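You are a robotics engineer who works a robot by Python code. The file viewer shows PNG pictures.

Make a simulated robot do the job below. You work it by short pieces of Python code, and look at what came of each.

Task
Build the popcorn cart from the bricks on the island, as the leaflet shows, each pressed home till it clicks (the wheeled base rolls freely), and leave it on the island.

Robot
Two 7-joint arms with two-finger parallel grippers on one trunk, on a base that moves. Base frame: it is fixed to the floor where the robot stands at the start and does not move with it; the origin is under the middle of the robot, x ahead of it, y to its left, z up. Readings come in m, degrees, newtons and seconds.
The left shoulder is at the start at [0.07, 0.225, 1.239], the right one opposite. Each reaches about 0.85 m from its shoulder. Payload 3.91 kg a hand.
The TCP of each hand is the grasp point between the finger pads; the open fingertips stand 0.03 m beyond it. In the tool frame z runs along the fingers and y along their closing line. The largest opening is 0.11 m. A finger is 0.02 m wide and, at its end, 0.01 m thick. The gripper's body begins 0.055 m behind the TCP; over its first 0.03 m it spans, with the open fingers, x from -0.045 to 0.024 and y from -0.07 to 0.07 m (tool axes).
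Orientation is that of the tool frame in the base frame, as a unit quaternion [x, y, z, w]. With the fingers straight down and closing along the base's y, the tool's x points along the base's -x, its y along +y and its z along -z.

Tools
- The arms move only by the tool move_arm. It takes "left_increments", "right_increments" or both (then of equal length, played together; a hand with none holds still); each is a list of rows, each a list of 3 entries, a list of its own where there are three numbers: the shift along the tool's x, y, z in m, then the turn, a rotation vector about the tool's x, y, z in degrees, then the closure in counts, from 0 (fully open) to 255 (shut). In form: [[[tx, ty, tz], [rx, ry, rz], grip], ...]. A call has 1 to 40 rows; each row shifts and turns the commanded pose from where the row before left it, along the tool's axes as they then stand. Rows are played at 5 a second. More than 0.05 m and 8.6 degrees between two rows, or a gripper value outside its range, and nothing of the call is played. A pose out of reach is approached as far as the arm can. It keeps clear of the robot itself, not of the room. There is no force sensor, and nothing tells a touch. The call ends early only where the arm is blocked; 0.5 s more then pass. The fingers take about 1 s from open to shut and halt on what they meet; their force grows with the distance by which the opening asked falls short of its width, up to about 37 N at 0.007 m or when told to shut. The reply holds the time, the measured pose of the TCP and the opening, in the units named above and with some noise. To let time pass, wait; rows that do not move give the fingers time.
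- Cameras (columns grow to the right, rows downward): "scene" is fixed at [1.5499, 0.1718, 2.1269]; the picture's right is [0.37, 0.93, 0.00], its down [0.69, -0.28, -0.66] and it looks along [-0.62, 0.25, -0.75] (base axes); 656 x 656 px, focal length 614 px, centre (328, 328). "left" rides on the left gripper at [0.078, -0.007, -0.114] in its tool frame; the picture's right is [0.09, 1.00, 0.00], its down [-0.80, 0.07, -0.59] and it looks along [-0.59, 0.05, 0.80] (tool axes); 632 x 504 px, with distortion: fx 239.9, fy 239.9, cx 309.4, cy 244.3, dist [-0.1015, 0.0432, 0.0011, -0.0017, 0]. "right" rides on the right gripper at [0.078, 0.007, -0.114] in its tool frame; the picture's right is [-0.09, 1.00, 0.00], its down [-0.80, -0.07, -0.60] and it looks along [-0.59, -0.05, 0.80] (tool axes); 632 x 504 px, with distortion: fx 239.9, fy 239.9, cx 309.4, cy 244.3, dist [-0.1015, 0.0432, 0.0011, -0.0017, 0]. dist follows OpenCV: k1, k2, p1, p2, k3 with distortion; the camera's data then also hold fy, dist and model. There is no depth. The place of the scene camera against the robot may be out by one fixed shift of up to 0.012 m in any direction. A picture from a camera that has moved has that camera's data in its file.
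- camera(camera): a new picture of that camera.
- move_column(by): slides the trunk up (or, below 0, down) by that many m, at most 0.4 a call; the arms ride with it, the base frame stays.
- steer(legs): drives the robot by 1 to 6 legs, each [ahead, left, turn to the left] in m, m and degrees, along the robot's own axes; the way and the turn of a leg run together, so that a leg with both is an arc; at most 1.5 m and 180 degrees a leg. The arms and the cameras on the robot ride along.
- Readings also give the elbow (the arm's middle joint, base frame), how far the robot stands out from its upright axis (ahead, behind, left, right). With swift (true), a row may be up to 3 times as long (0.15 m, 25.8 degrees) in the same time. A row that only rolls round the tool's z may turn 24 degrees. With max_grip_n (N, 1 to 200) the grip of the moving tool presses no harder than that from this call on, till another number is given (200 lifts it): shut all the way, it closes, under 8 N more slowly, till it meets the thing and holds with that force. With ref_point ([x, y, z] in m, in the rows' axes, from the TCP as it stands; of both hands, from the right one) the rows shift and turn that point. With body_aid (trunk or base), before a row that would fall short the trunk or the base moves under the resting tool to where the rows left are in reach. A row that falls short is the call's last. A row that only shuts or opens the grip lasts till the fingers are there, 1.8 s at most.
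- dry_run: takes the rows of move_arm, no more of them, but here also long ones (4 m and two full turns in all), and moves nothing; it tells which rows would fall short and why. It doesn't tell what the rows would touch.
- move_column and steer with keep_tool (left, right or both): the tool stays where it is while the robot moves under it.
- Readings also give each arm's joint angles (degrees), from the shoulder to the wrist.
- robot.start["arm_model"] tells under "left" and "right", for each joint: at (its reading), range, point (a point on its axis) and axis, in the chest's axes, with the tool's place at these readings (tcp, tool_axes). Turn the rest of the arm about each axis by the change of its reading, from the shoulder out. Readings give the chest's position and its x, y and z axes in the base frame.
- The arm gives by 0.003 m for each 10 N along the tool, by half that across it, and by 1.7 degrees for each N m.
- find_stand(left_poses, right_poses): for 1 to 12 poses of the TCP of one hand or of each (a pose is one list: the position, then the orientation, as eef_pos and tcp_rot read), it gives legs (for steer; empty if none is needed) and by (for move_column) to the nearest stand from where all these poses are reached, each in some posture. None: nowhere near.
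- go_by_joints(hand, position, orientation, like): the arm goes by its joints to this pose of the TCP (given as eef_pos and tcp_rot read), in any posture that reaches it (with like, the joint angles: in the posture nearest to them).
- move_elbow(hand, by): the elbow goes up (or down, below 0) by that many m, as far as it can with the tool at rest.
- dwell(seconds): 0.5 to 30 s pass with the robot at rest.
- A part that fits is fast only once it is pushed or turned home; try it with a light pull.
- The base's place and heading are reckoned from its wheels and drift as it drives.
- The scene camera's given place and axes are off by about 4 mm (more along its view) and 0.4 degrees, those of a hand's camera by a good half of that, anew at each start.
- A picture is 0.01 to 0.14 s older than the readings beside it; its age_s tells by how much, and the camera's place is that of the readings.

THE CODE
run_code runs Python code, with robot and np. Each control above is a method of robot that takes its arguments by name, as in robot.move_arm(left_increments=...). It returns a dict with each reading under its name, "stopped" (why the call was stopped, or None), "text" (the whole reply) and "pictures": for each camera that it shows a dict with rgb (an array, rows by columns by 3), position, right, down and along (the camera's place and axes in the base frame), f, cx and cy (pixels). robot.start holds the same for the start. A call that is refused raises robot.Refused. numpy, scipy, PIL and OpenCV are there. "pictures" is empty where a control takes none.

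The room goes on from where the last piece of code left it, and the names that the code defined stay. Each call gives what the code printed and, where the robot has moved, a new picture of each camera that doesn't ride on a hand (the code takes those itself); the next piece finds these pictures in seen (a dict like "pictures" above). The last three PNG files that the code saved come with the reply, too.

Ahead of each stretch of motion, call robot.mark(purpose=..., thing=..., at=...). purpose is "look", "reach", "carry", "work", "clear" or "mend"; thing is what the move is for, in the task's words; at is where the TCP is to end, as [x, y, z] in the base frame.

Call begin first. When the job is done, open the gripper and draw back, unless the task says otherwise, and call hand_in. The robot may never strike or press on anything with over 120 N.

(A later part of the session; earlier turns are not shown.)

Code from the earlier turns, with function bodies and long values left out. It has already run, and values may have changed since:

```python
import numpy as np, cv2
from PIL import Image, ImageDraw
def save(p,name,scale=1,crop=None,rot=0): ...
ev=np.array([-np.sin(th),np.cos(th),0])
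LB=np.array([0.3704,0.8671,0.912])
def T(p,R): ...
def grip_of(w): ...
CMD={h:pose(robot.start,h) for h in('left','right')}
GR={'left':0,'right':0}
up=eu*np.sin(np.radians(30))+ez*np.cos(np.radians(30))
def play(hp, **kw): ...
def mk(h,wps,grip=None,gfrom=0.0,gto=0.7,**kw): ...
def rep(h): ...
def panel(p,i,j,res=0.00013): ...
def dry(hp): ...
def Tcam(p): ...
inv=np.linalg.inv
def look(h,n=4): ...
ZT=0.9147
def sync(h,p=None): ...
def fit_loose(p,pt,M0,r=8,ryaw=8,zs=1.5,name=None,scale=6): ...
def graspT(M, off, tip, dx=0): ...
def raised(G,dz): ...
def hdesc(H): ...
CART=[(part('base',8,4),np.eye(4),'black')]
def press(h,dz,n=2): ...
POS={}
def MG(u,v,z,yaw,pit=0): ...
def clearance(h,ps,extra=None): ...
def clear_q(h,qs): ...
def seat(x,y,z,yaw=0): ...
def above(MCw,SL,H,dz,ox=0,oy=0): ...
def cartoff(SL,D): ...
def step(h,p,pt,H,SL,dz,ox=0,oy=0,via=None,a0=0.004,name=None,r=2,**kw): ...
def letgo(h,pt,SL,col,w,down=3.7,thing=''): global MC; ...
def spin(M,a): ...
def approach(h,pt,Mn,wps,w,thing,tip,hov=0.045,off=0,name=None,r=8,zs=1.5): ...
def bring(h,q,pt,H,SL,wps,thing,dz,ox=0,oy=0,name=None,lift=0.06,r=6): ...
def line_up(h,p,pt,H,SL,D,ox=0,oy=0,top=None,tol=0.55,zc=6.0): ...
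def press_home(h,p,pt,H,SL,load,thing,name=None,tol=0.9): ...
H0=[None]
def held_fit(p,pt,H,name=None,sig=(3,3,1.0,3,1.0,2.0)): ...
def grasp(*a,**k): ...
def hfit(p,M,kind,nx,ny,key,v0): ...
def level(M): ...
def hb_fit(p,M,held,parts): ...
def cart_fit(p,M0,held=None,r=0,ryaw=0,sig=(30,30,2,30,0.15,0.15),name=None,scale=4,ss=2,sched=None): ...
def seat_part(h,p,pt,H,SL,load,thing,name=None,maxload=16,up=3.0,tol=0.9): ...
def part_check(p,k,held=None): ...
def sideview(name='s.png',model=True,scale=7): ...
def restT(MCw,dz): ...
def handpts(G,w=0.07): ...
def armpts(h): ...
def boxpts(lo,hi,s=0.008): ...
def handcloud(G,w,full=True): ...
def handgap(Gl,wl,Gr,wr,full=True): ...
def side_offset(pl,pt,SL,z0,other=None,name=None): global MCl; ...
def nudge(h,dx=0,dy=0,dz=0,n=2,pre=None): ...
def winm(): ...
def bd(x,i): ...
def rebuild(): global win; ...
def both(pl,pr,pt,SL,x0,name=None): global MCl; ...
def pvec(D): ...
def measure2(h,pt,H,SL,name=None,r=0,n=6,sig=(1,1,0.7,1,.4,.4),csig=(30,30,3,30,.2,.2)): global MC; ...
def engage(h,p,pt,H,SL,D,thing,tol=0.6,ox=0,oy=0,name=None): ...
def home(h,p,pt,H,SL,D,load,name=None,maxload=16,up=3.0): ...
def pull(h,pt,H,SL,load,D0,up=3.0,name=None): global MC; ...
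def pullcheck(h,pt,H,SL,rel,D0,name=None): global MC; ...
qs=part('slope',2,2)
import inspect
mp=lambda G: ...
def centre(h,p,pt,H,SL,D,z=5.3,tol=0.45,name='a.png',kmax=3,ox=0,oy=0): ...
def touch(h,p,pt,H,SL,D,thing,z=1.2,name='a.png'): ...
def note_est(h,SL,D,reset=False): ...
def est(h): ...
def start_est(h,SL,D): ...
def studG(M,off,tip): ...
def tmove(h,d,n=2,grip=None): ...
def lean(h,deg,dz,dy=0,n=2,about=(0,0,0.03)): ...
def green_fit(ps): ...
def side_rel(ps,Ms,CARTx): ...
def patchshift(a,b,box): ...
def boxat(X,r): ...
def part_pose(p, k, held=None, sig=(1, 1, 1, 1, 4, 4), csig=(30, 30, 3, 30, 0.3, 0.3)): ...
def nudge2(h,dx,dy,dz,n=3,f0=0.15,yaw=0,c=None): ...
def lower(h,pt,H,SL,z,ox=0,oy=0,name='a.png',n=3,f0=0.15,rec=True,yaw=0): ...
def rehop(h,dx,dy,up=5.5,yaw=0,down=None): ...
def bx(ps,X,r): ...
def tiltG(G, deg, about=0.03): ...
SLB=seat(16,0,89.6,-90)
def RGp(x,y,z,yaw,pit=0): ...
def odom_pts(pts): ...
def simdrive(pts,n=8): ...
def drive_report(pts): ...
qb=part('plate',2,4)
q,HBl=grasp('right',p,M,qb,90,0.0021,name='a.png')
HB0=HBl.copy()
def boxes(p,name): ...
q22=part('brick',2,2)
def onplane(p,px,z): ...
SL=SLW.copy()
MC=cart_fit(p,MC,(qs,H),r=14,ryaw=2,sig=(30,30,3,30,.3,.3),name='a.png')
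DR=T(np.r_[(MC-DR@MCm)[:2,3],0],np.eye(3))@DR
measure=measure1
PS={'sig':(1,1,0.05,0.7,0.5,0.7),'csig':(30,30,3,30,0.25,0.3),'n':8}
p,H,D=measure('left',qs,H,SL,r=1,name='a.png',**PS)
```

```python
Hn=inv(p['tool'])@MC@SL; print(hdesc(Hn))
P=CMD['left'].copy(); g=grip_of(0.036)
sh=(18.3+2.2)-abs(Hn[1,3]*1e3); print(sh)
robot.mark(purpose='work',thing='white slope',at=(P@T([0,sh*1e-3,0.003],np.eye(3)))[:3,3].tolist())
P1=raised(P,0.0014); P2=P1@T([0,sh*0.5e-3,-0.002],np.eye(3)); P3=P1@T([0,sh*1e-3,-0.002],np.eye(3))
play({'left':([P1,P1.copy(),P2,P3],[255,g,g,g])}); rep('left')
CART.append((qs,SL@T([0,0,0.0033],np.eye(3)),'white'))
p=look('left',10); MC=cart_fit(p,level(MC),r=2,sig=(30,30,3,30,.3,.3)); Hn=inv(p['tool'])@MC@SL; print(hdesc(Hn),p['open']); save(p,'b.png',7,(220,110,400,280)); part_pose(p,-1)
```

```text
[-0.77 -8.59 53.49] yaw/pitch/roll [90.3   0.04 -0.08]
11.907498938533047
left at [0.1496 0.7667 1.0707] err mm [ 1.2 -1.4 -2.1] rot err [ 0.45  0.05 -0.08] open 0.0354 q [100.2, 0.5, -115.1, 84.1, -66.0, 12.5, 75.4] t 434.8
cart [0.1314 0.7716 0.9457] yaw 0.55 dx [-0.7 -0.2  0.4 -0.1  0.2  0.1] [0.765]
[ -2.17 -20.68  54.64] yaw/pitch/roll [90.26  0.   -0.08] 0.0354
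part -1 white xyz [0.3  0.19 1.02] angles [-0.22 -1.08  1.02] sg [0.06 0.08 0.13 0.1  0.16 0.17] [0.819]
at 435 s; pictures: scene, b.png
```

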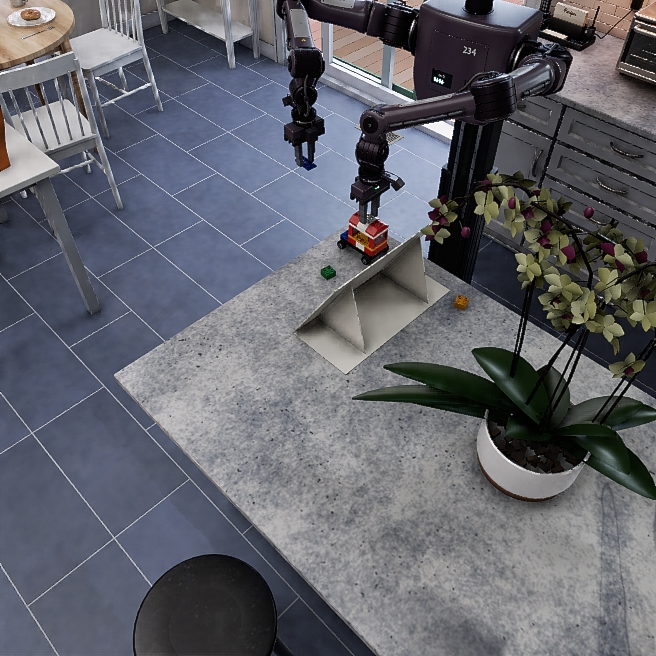

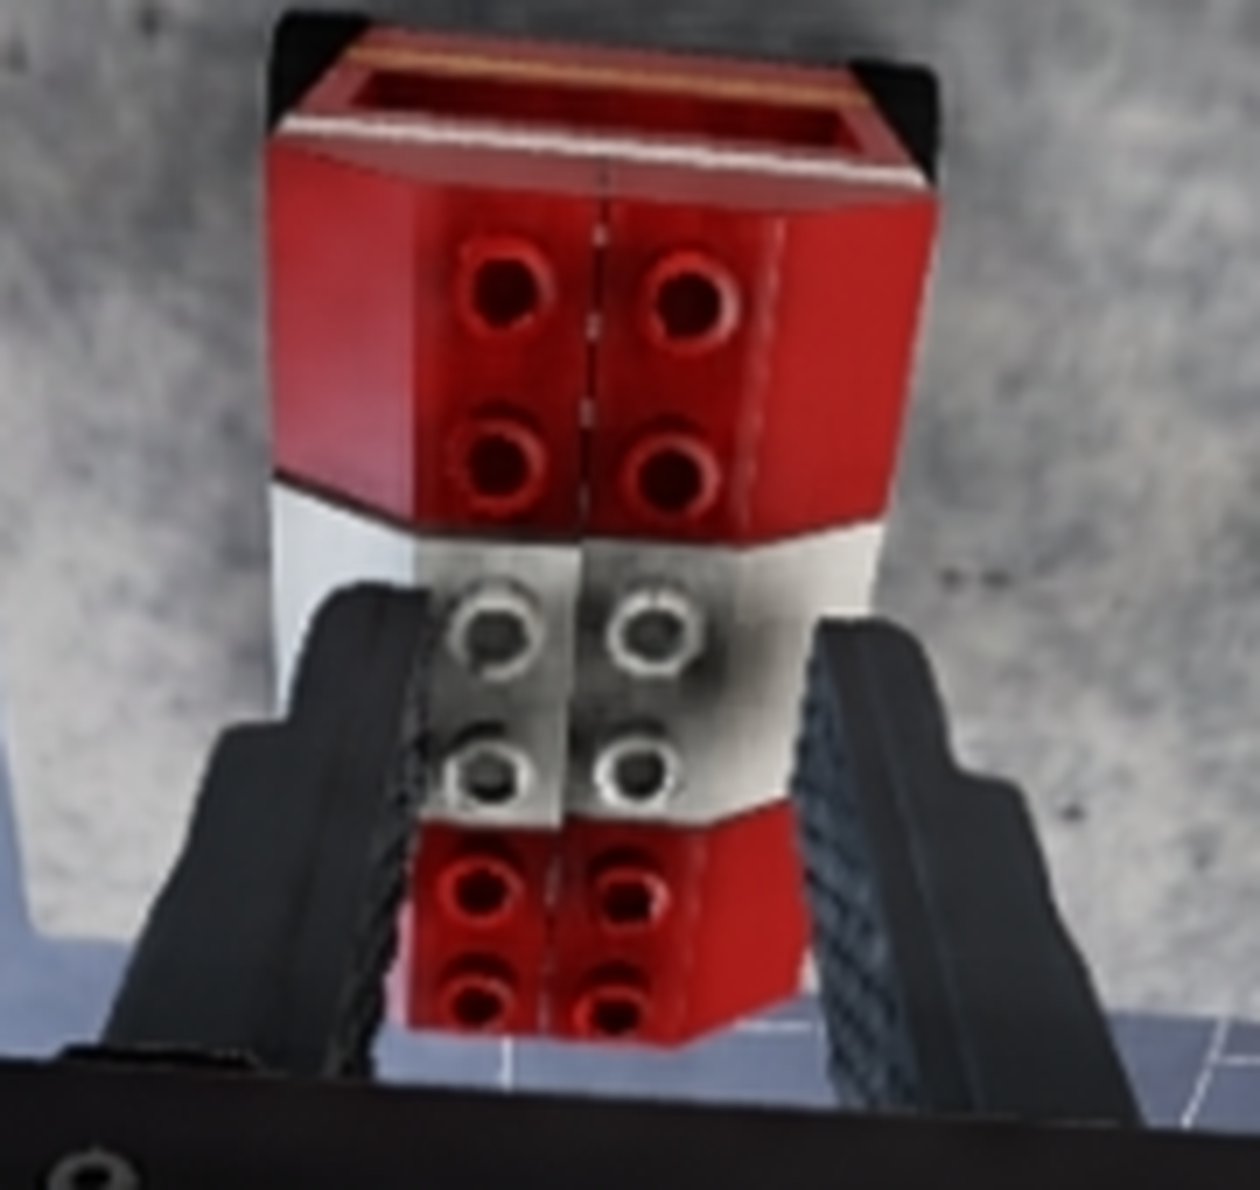

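```python
nudge2('left',-1.8,0.0,-16.5,n=6,f0=0.0); rep('left')
CART[-1]=(qs,SL.copy(),'white')
p=look('left',10); MC=cart_fit(p,level(MC),r=2,sig=(30,30,3,30,.3,.8)); Hn=inv(p['tool'])@MC@SL; print(hdesc(Hn),p['open']); save(p,'b.png',7,(220,110,400,280)); part_pose(p,-1); part_pose(p,-4)
```

```text
left at [0.1447 0.7662 1.0656] err mm [-1.5 -3.   9.3] rot err [0.63 0.32 0.05] open 0.0355 q [99.0, -0.8, -115.5, 81.7, -65.6, 12.9, 74.6] t 436.2
cart [0.1295 0.7716 0.9473] yaw 0.64 dx [-1.9  0.   1.6  0.1  0.3  0.1] [0.792]
[  1.01 -20.79  48.03] yaw/pitch/roll [90.25 -0.23  0.1 ] 0.0355
part -1 white xyz [0.39 0.34 1.37] angles [ 0.12 -0.9  -0.76] sg [0.06 0.09 0.16 0.11 0.18 0.18] [0.796]
part -4 white xyz [ 0.19 -0.19  0.83] angles [-0.31  0.52  0.14] sg [0.07 0.09 0.15 0.1  0.16 0.19] [0.797]
at 436 s; pictures: scene, b.png
```

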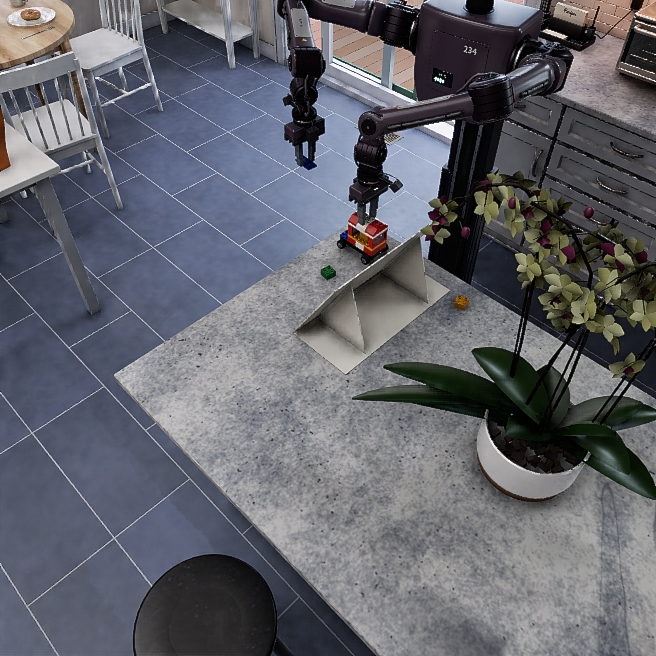

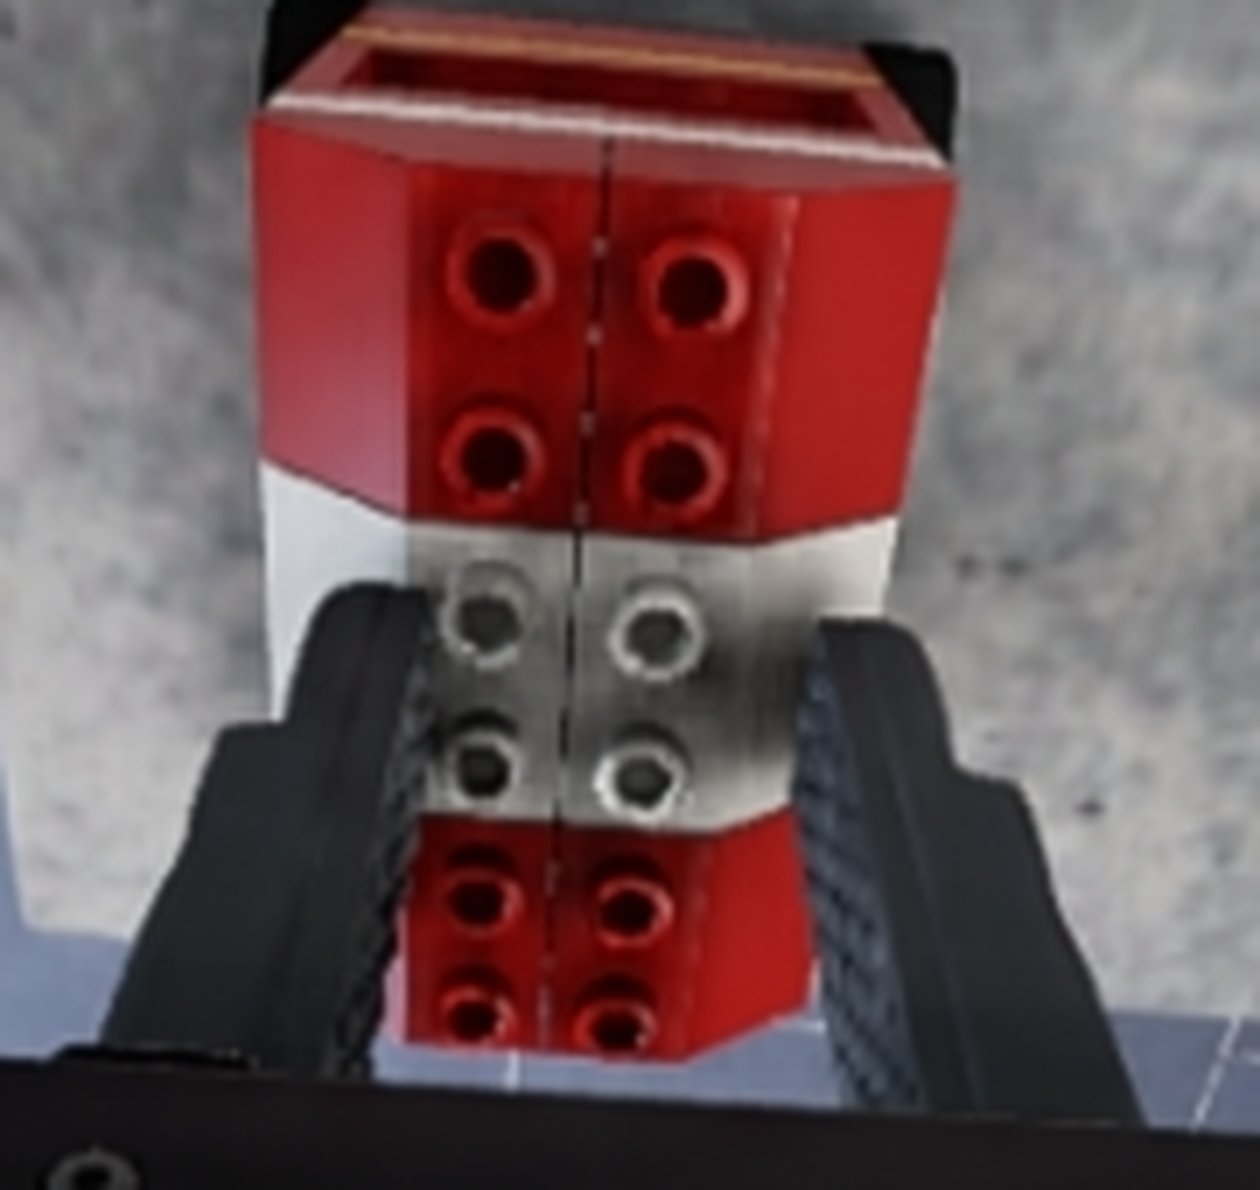

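```python
press('left',0.003,n=2); p1=look('left',8)
robot.mark(purpose='clear',thing='white slope',at=raised(CMD['left'],0.04)[:3,3].tolist())
P=CMD['left'].copy(); ps=[raised(P,z) for z in (0.006,0.014,0.024,0.036)]
play({'left':(ps,[GR['left']]*3+[grip_of(0.05)])}); rep('left')
p=look('left',12); MC=cart_fit(p,level(MC),r=3,sig=(30,30,3,30,.3,.3),name='a.png'); save(p,'b.png',7,(220,90,400,270))
for k in (-6,-5,-4,-3,-2,-1): part_pose(p,k)
sync('left',p)
```

```text
left at [0.1456 0.7675 1.0647] err mm [-1.1 -1.5 11.4] rot err [0.96 0.38 0.05] open 0.0356 q [98.9, -0.8, -115.6, 81.4, -65.7, 13.2, 74.3] t 436.6
left at [0.1455 0.7646 1.0889] err mm [-0.1 -4.2 -0.4] rot err [ 0.25 -0.11  0.06] open 0.0494 q [101.5, 0.5, -113.3, 84.0, -68.0, 13.5, 75.3] t 438.1
cart [0.1312 0.7716 0.9472] yaw 0.52 dx [ 1.6  0.  -0.1 -0.1  0.3  0.2] [0.82]
part -6 red xyz [ 0.03 -0.17  0.04] angles [ 0.13 -0.09 -0.15] sg [0.08 0.05 0.19 0.12 0.18 0.25] [0.818]
part -5 red xyz [-0.11  0.02 -0.38] angles [ 0.21 -0.35  0.59] sg [0.1  0.14 0.2  0.2  0.35 0.33] [0.818]
part -4 white xyz [-0.02 -0.21  0.73] angles [-0.05  0.3   0.24] sg [0.06 0.09 0.17 0.1  0.15 0.16] [0.82]
part -3 red xyz [-0.22 -0.08 -0.35] angles [-0.29  0.11  0.28] sg [0.1  0.08 0.23 0.2  0.25 0.3 ] [0.818]
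part -2 red xyz [-0.48 -0.04 -0.14] angles [-0.58  0.55  1.61] sg [0.15 0.2  0.27 0.22 0.37 0.47] [0.819]
part -1 white xyz [-0.08 -0.06 -0.17] angles [0.02 0.12 0.39] sg [0.05 0.09 0.16 0.1  0.18 0.15] [0.818]
at 438 s; pictures: scene, a.png, b.png
```

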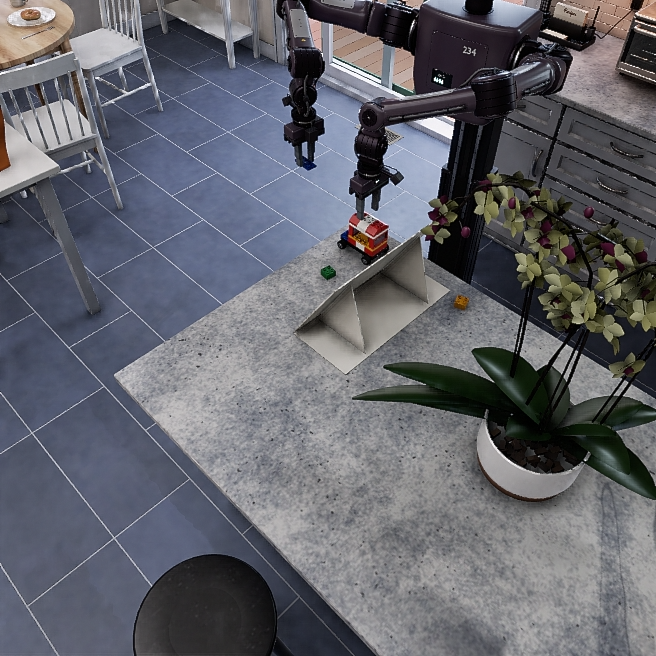

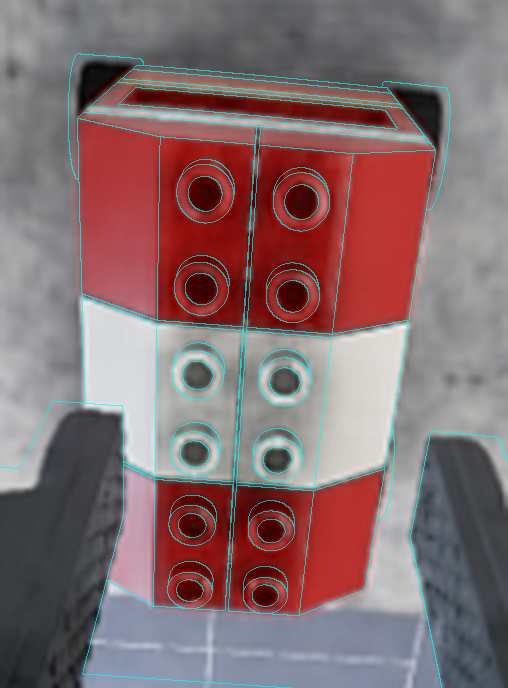

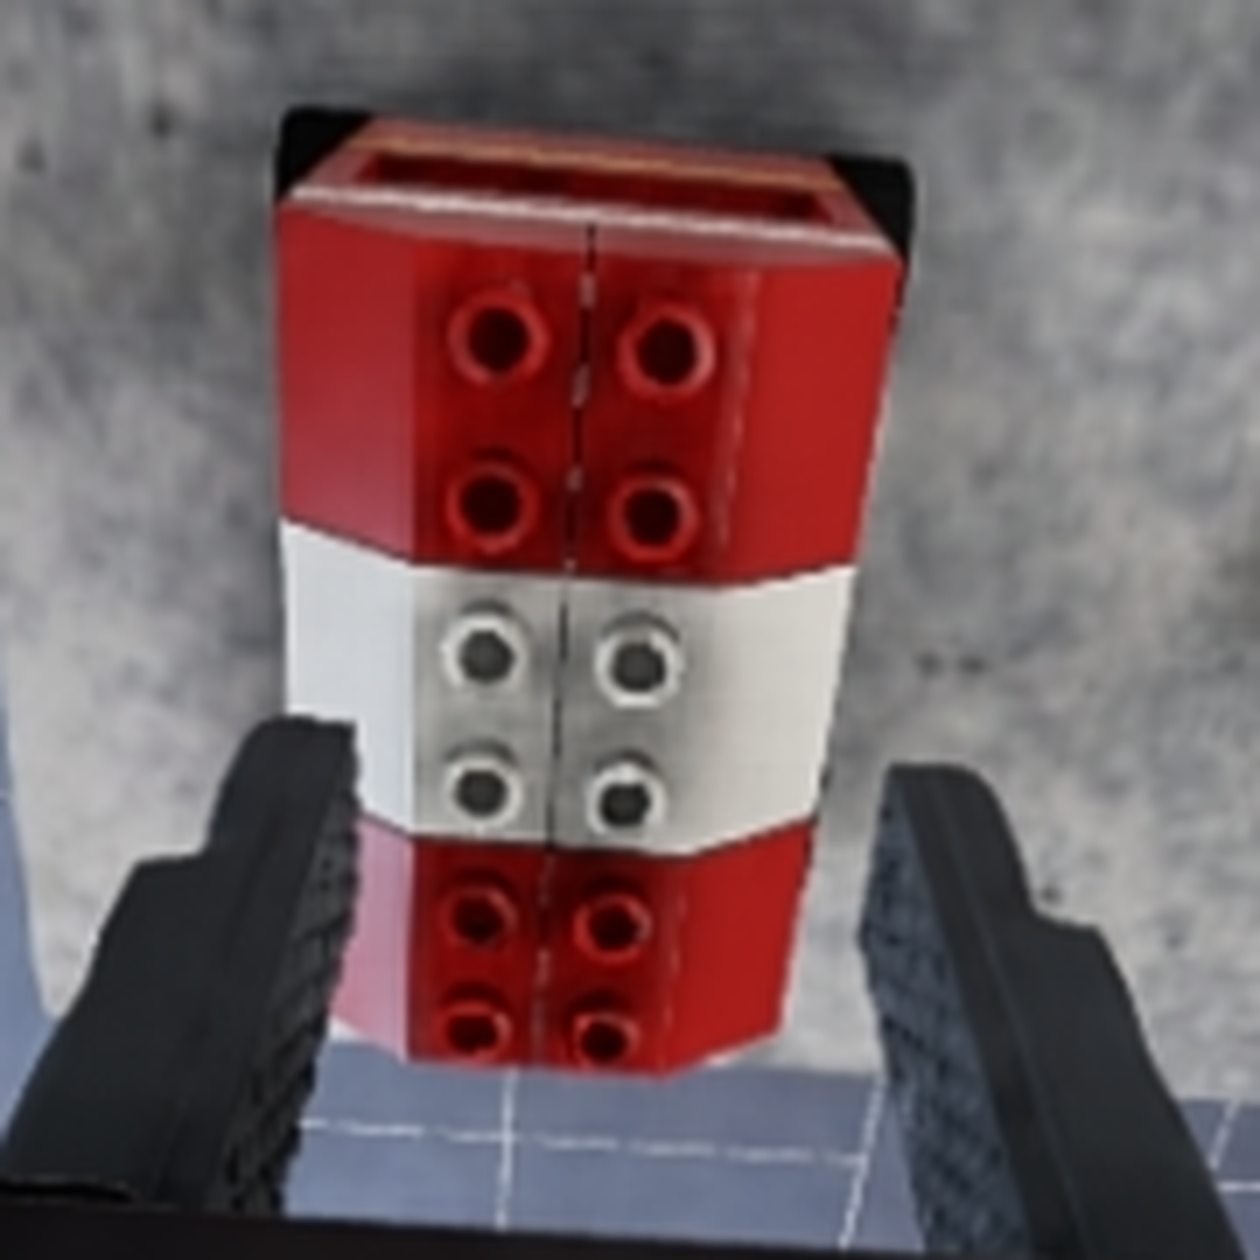

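```python
import glob
print(sorted(glob.glob('*.png'))[:80])
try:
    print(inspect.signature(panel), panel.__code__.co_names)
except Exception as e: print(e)
save(p,'a.png',5,(270,0,632,130),180)
```

```text
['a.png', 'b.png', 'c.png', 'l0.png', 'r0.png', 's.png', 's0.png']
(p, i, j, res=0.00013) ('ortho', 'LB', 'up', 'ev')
at 438 s; pictures: a.png
```

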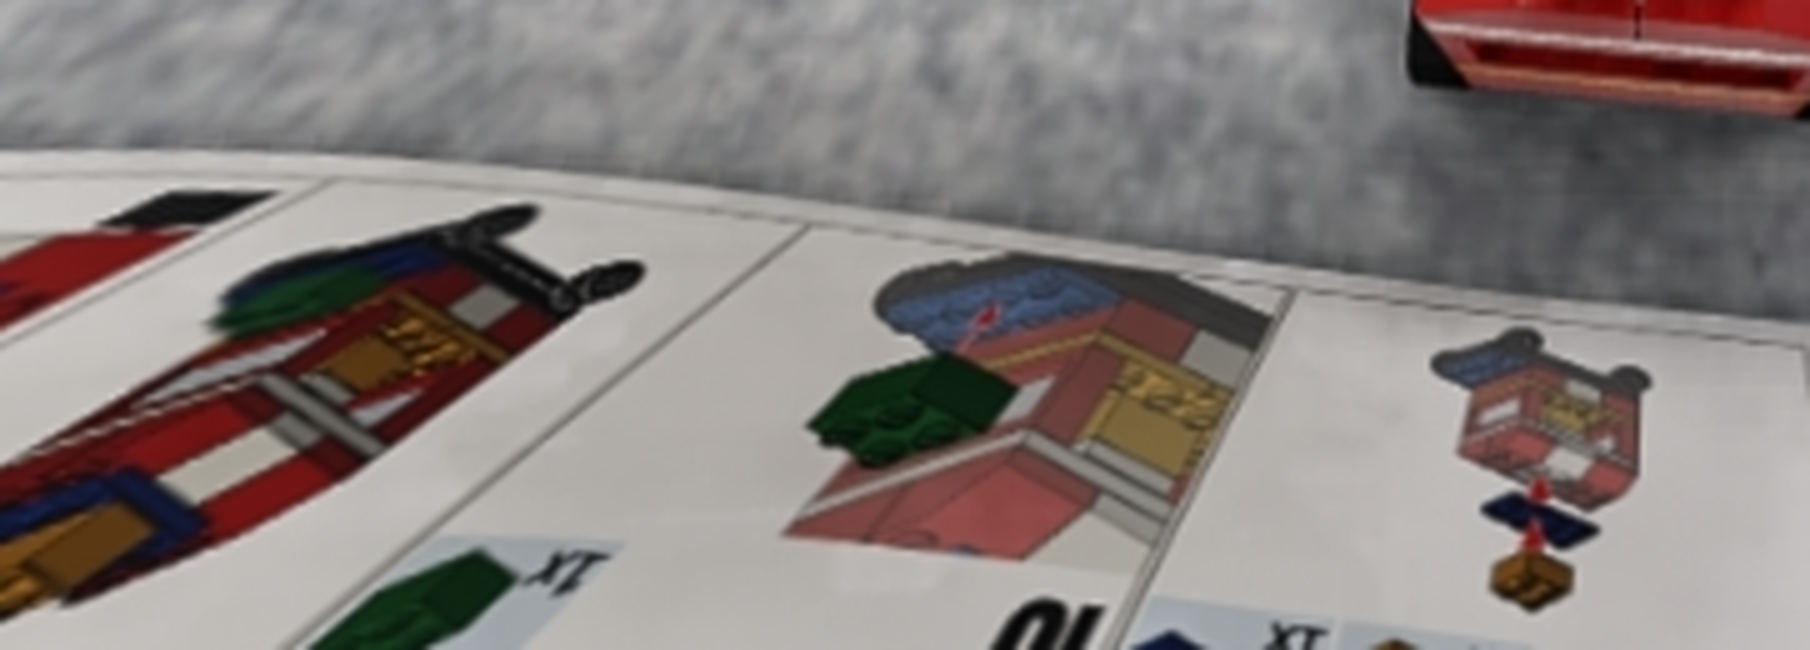

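```python
ims=[]
for nm in ('l1','l2','l3'):
    try:
        pp=globals()[nm]; row=[np.array(panel(pp,2,j,0.00022)) for j in range(4)]; ims.append(np.hstack(row)); print(nm,ims[-1].shape)
    except Exception as e: print(nm,e)
if ims: Image.fromarray(np.vstack(ims).astype(np.uint8)).save('a.png')
```

```text
l1 (363, 1544, 3)
l2 (363, 1544, 3)
l3 (363, 1544, 3)
at 438 s; pictures: a.png
```

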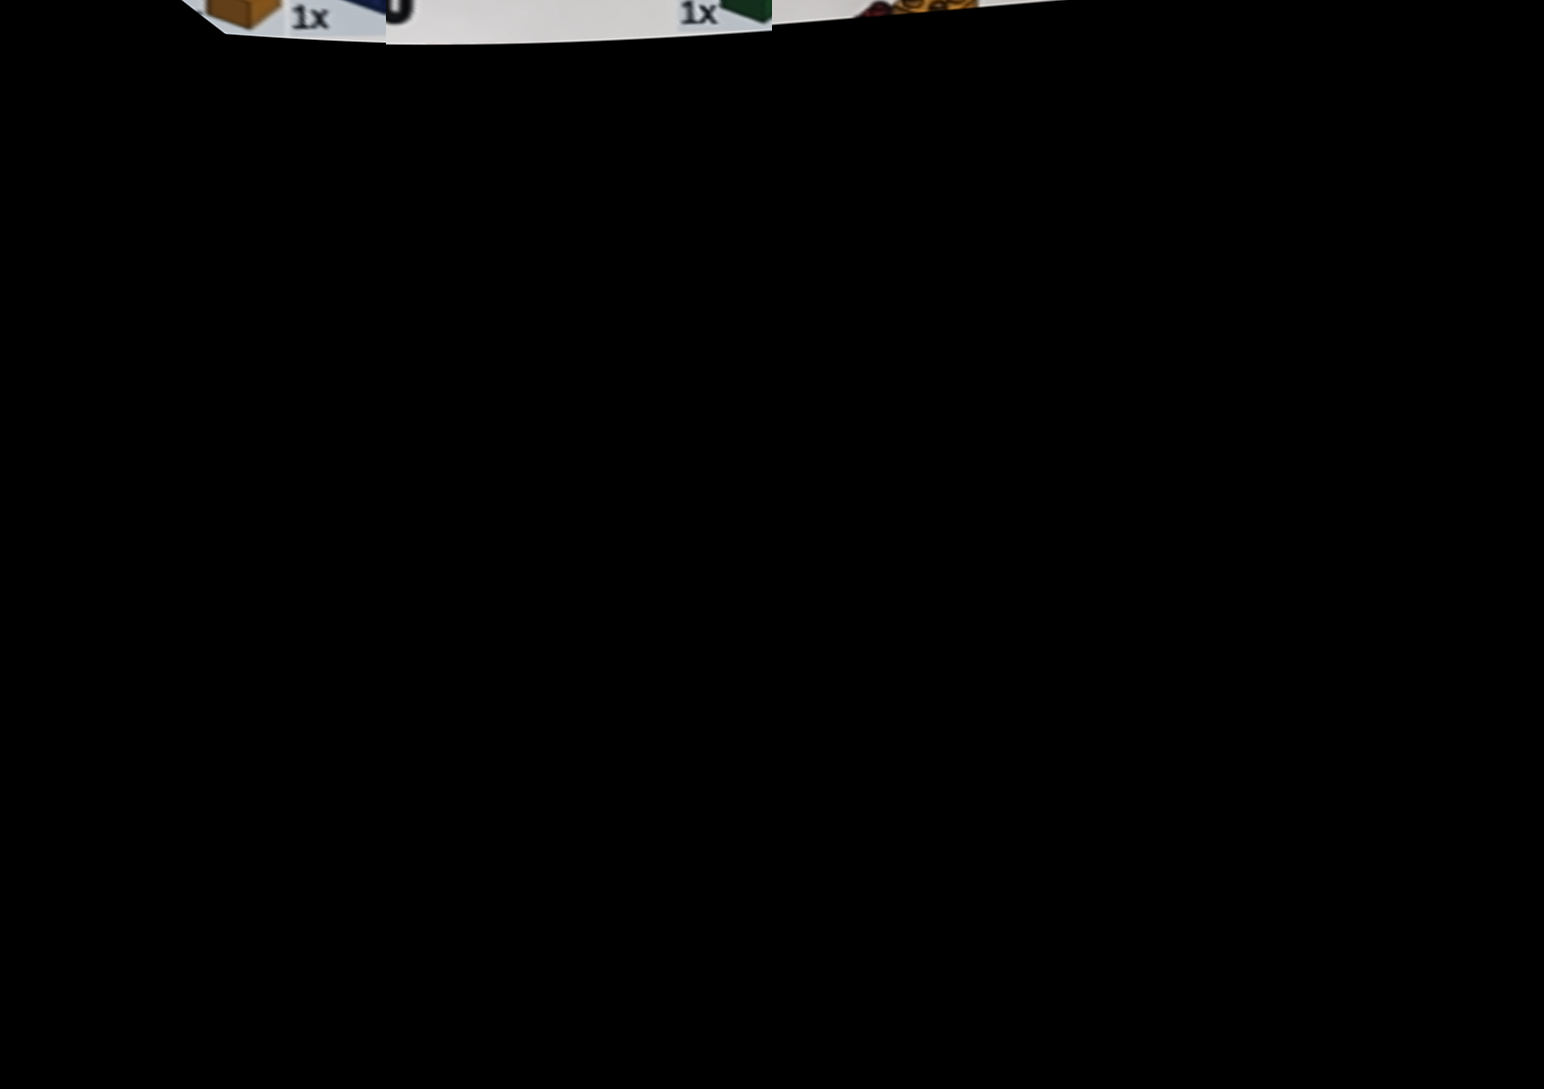

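```python
print(LB,up,ev)
def rect(p,Dm,s0,s1,t0,t1,res=0.00018):
    ss,tt=np.meshgrid(np.arange(s0,s1,res),np.arange(t1,t0,-res)); X=LB+(-ev)*ss[...,None]+up*tt[...,None]
    X=X@Dm[:3,:3].T+Dm[:3,3]; C=inv(Tcam(p)); Y=X@C[:3,:3].T+C[:3,3]; x=Y[...,0]/Y[...,2]; y=Y[...,1]/Y[...,2]; r2=x*x+y*y
    k1,k2,p1_,p2_=-0.1015,0.0432,0.0011,-0.0017; f=1+k1*r2+k2*r2*r2
    u=239.9*(x*f+2*p1_*x*y+p2_*(r2+2*x*x))+309.4; v=239.9*(y*f+p1_*(r2+2*y*y)+2*p2_*x*y)+244.3
    return cv2.remap(np.clip(p['rgb'],0,255).astype(np.uint8),u.astype(np.float32),v.astype(np.float32),cv2.INTER_CUBIC)
ims=[rect(p,DR,0.0,0.33,-0.005,0.11)]
for nm in ('r4','r5'):
    try: ims.append(rect(globals()[nm],np.eye(4),0.0,0.33,-0.005,0.11))
    except Exception as e: print(nm,e)
Image.fromarray(np.vstack(ims)).save('a.png')
```

```text
[0.3704 0.8671 0.912 ] [0.4623 0.1905 0.866 ] [-0.3811  0.9245  0.    ]
at 438 s; pictures: a.png
```

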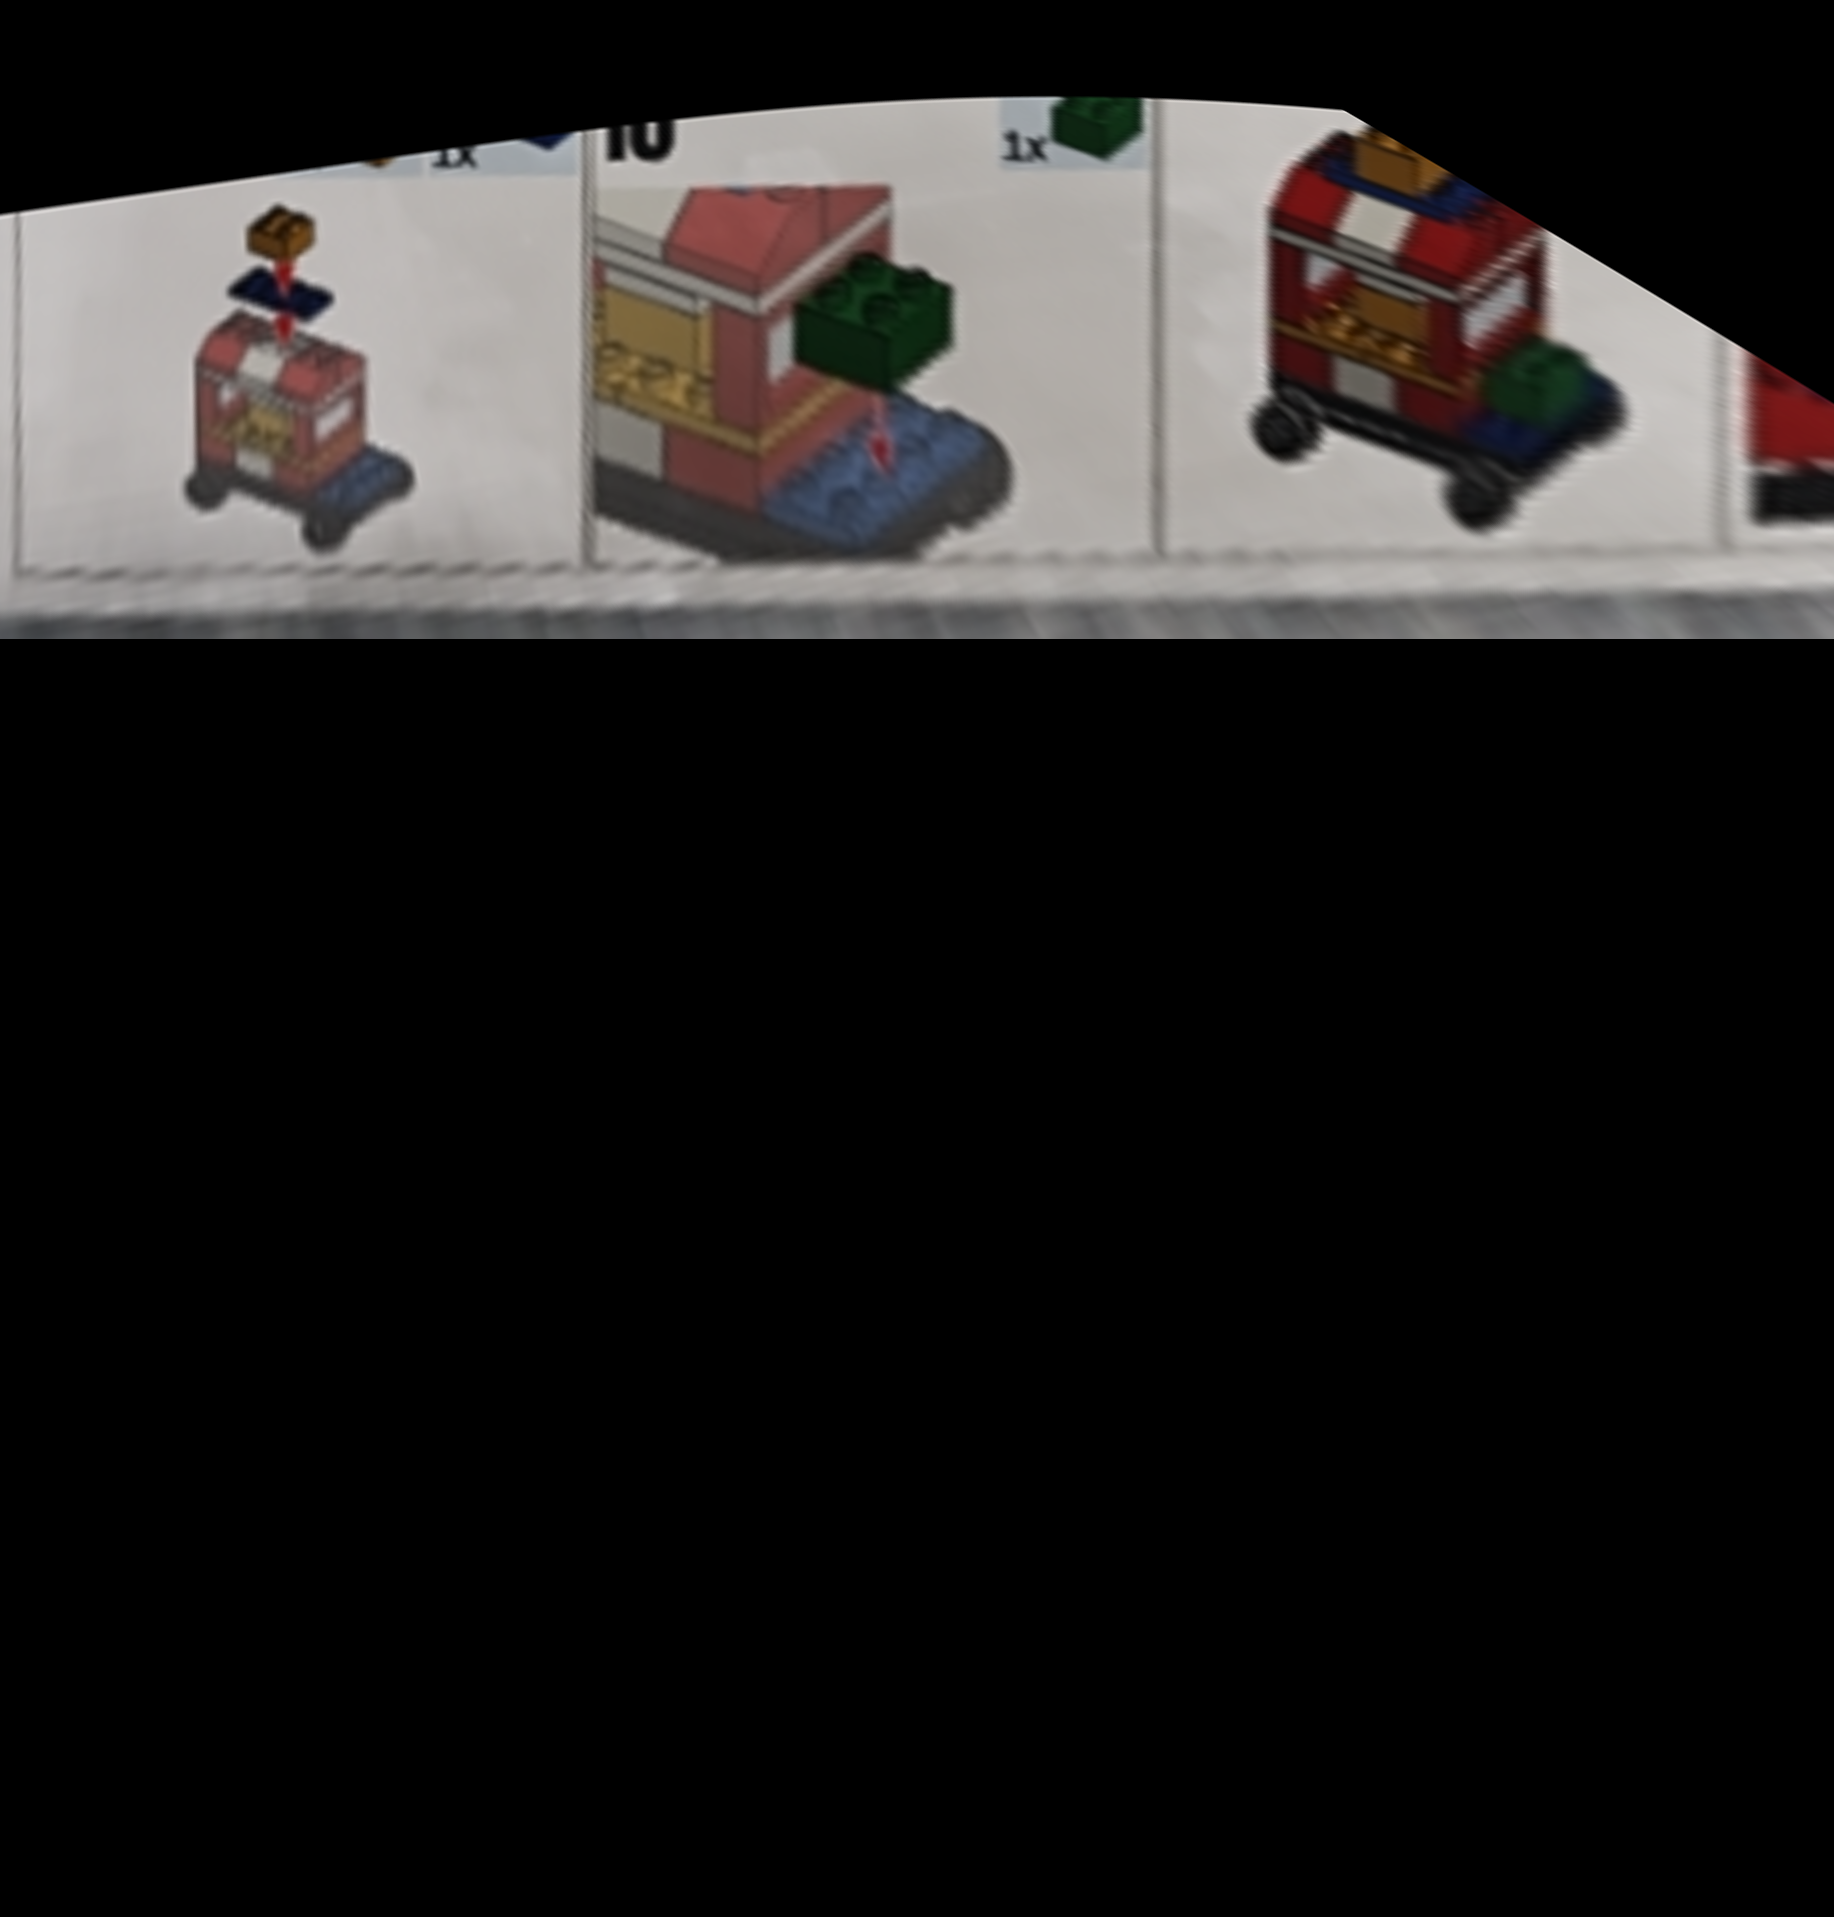

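```python
Mo=DR@POS['o22B']; Mo[2,3]=ZT; Go=graspT(Mo,180,0.04); print(mp(Go))
wl=[raised(CMD['left'],0.015),MG(0.14,0.93,1.11,184),MG(0.30,0.975,1.09,190),MG(0.47,0.93,1.04,198),raised(Go,0.02),Go]
hl=mk('left',wl,grip=grip_of(0.054),blend=0.04)
H=HBl.copy(); H0[0]=HB0.copy(); SL=SLB.copy(); Gb=above(MC,SL,H,14); print(mp(Gb))
hr=mk('right',[raised(Gb,0.035)@T([0.05,0,0],np.eye(3)),raised(Gb,0.012),Gb],blend=0.03)
k=max(0,len(hl[0])-len(hr[0])-1); hr=([CMD['right'].copy()]*k+list(hr[0]),[GR['right']]*k+list(hr[1]))
hp={'left':hl,'right':hr}; cl={h:clearance(h,v[0]) for h,v in hp.items()}; print(len(hl[0]),len(hr[0]),k,cl); t=dry(hp); print(t)
gaps=[handgap(hl[0][min(i,len(hl[0])-1)],0.05,hr[0][min(i,len(hr[0])-1)],0.03) for i in range(len(hl[0]))]; print(min(gaps))
```

```text
(array([0.458 , 0.8068, 0.9847]), np.float64(0.9847), np.float64(-162.2))
(array([0.1271, 0.7801, 1.0825]), np.float64(1.0825), np.float64(0.1))
19 18 9 {'left': (np.float64(0.041), np.float64(0.036), np.float64(0.0), array([  94.,   47., -126.,   91.,  -57.,    2.,   53.])), 'right': (np.float64(0.181), np.float64(0.127), np.float64(0.0), array([  99.,   18., -111.,   96.,  -71.,    7.,   87.]))}
every row is in reach
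0.152
at 438 s; pictures: scene
```

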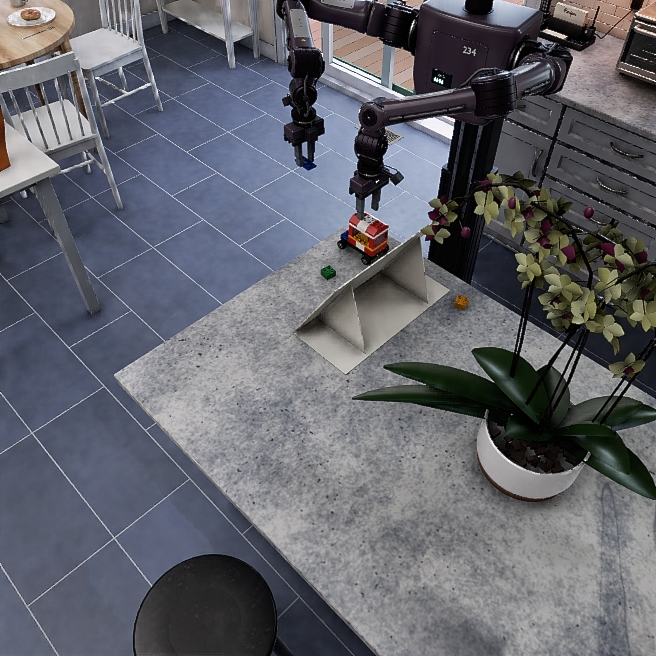

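```python
robot.mark(purpose='carry',thing='blue plate',at=above(MC,SL,H,0)[:3,3].tolist())
play(hp); rep('left'); rep('right')
pl=look('left',8); Mo=fit_loose(pl,q22,Mo,r=6,ryaw=0,zs=1.5,name='b.png'); print(hdesc(inv(pl['tool'])@Mo))
PS={'sig':(1,1,0.4,1,0.3,0.3),'csig':(30,30,3,30,0.25,0.3),'n':8}
p,H,D=measure('right',qb,H,SL,r=8,name='a.png',**PS); print(cartoff(SL,D)); start_est('right',SL,D)
```

```text
left at [0.4783 0.796  0.9847] err mm [ 0.7 -1.   0. ] rot err [-0.4  0.1  0.3] open 0.0534 q [91.8, 48.6, -121.1, 92.4, -59.7, -0.2, 52.4] t 443.1
right at [0.1476 0.7735 1.0834] err mm [-0.4  2.4  0.9] rot err [-0.36 -0.06 -0.01] open 0.031 q [102.7, 17.6, -114.8, 98.8, -67.8, 8.4, 89.3] t 443.1
fit [0.4781 0.7948 0.9148] yaw 18.80 dx [-0.59 -2.29  0.11  1.15] sg [0.17 0.06 0.36 0.2 ] [0.638]
[-0.06  0.72 69.9 ] yaw/pitch/roll [-179.08   -0.34    0.27]
held [-0.73  0.15 31.96] yaw/pitch/roll [-89.82   0.37   0.03] [0.465]
cart [0.1312 0.7719 0.9462] yaw 0.43 dx [-0.   0.2 -1.  -0.1 -0.  -0.1] [0.867]
part vs seat: mm [-1.33  1.2  15.61] yaw/pitch/roll [-0.41  0.12 -0.37]
[ 1.2019  1.333  15.6126]
at 443 s; pictures: scene, b.png, a.png
```

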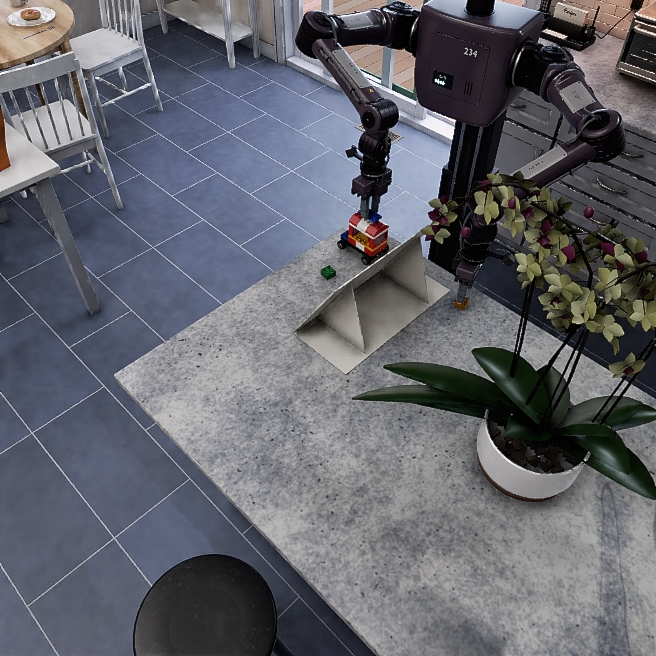

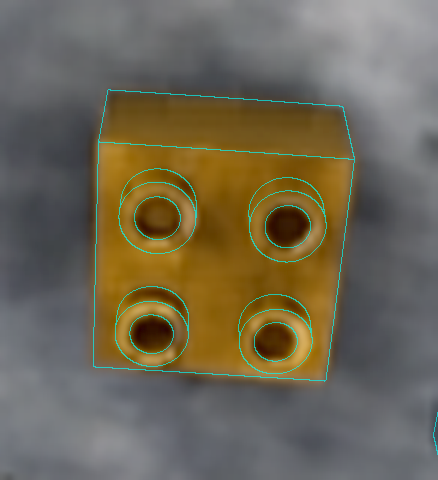

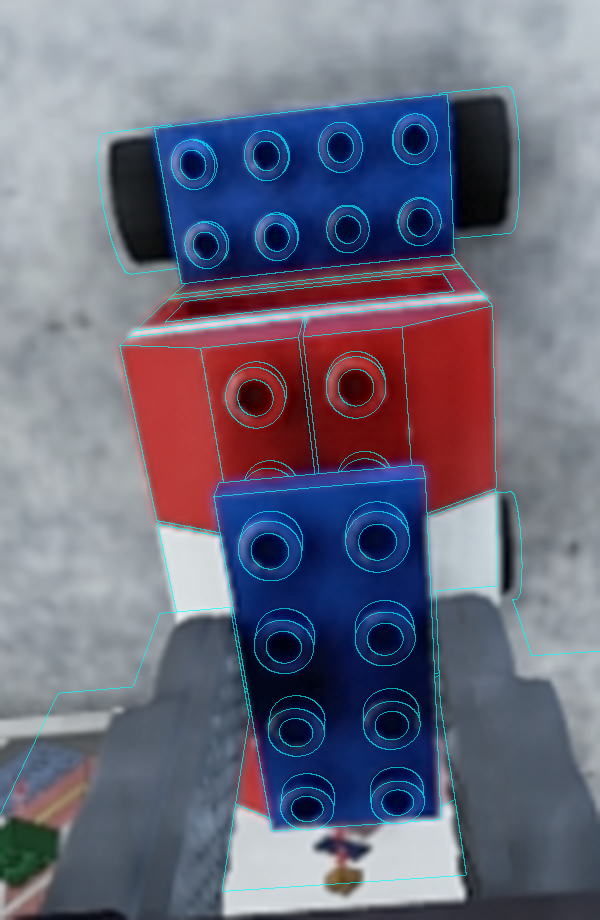

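```python
p,H,D=lower('right',qb,H,SL,6.3,f0=0.35,yaw=0.4); print(est('right'))
```

```text
held [-0.58  0.13 31.88] yaw/pitch/roll [-89.78   0.26   0.21] [0.4]
cart [0.1322 0.7718 0.947 ] yaw 0.42 dx [ 1.  -0.1  0.8 -0.  -0.  -0.1] [0.853]
part vs seat: mm [-0.58 -0.72  6.61] yaw/pitch/roll [ 0.15  0.03 -0.31]
   -> [-0.72  0.58  6.61] aimed 0 0 6.3
[-0.4837  0.3864  6.5097]
at 444 s; pictures: scene, a.png
```

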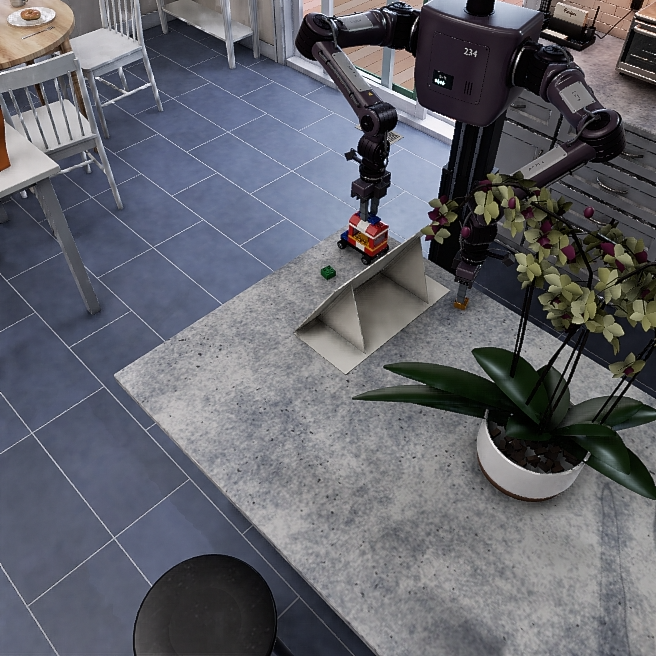

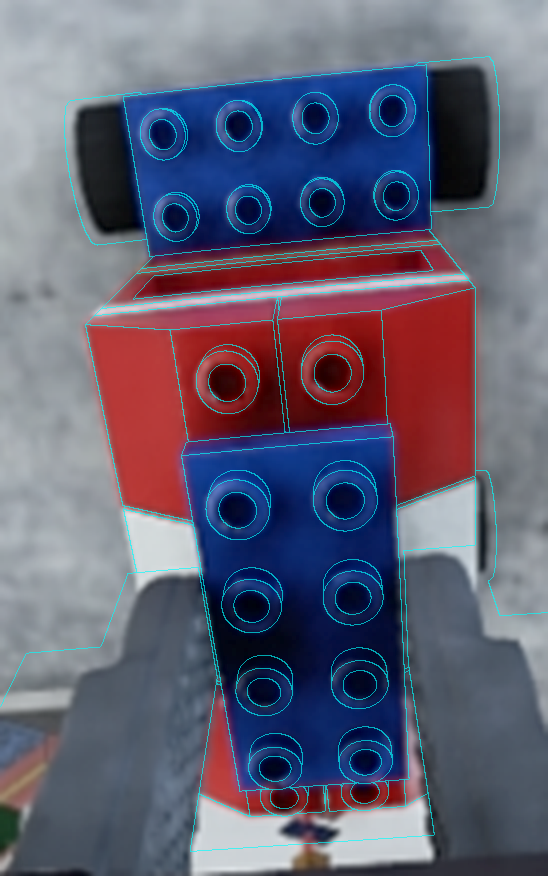

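```python
robot.mark(purpose='work',thing='blue plate',at=above(MC,SL,H,0)[:3,3].tolist())
nudge2('right',0.55,-0.45,-5.2,n=5,f0=0.0,yaw=-0.1)
p,H,D=measure('right',qb,H,SL,r=2,name='a.png',**PS); print(cartoff(SL,D))
```

```text
held [-0.47  0.17 31.76] yaw/pitch/roll [-89.74   0.29   0.15] [0.403]
cart [0.1326 0.7732 0.9461] yaw 0.45 dx [ 0.4  1.4 -0.9  0.  -0.1 -0.1] [0.847]
part vs seat: mm [ 0.75 -0.87  5.09] yaw/pitch/roll [0.26 0.24 0.05]
[-0.8679 -0.7536  5.0906]
at 445 s; pictures: scene, a.png
```

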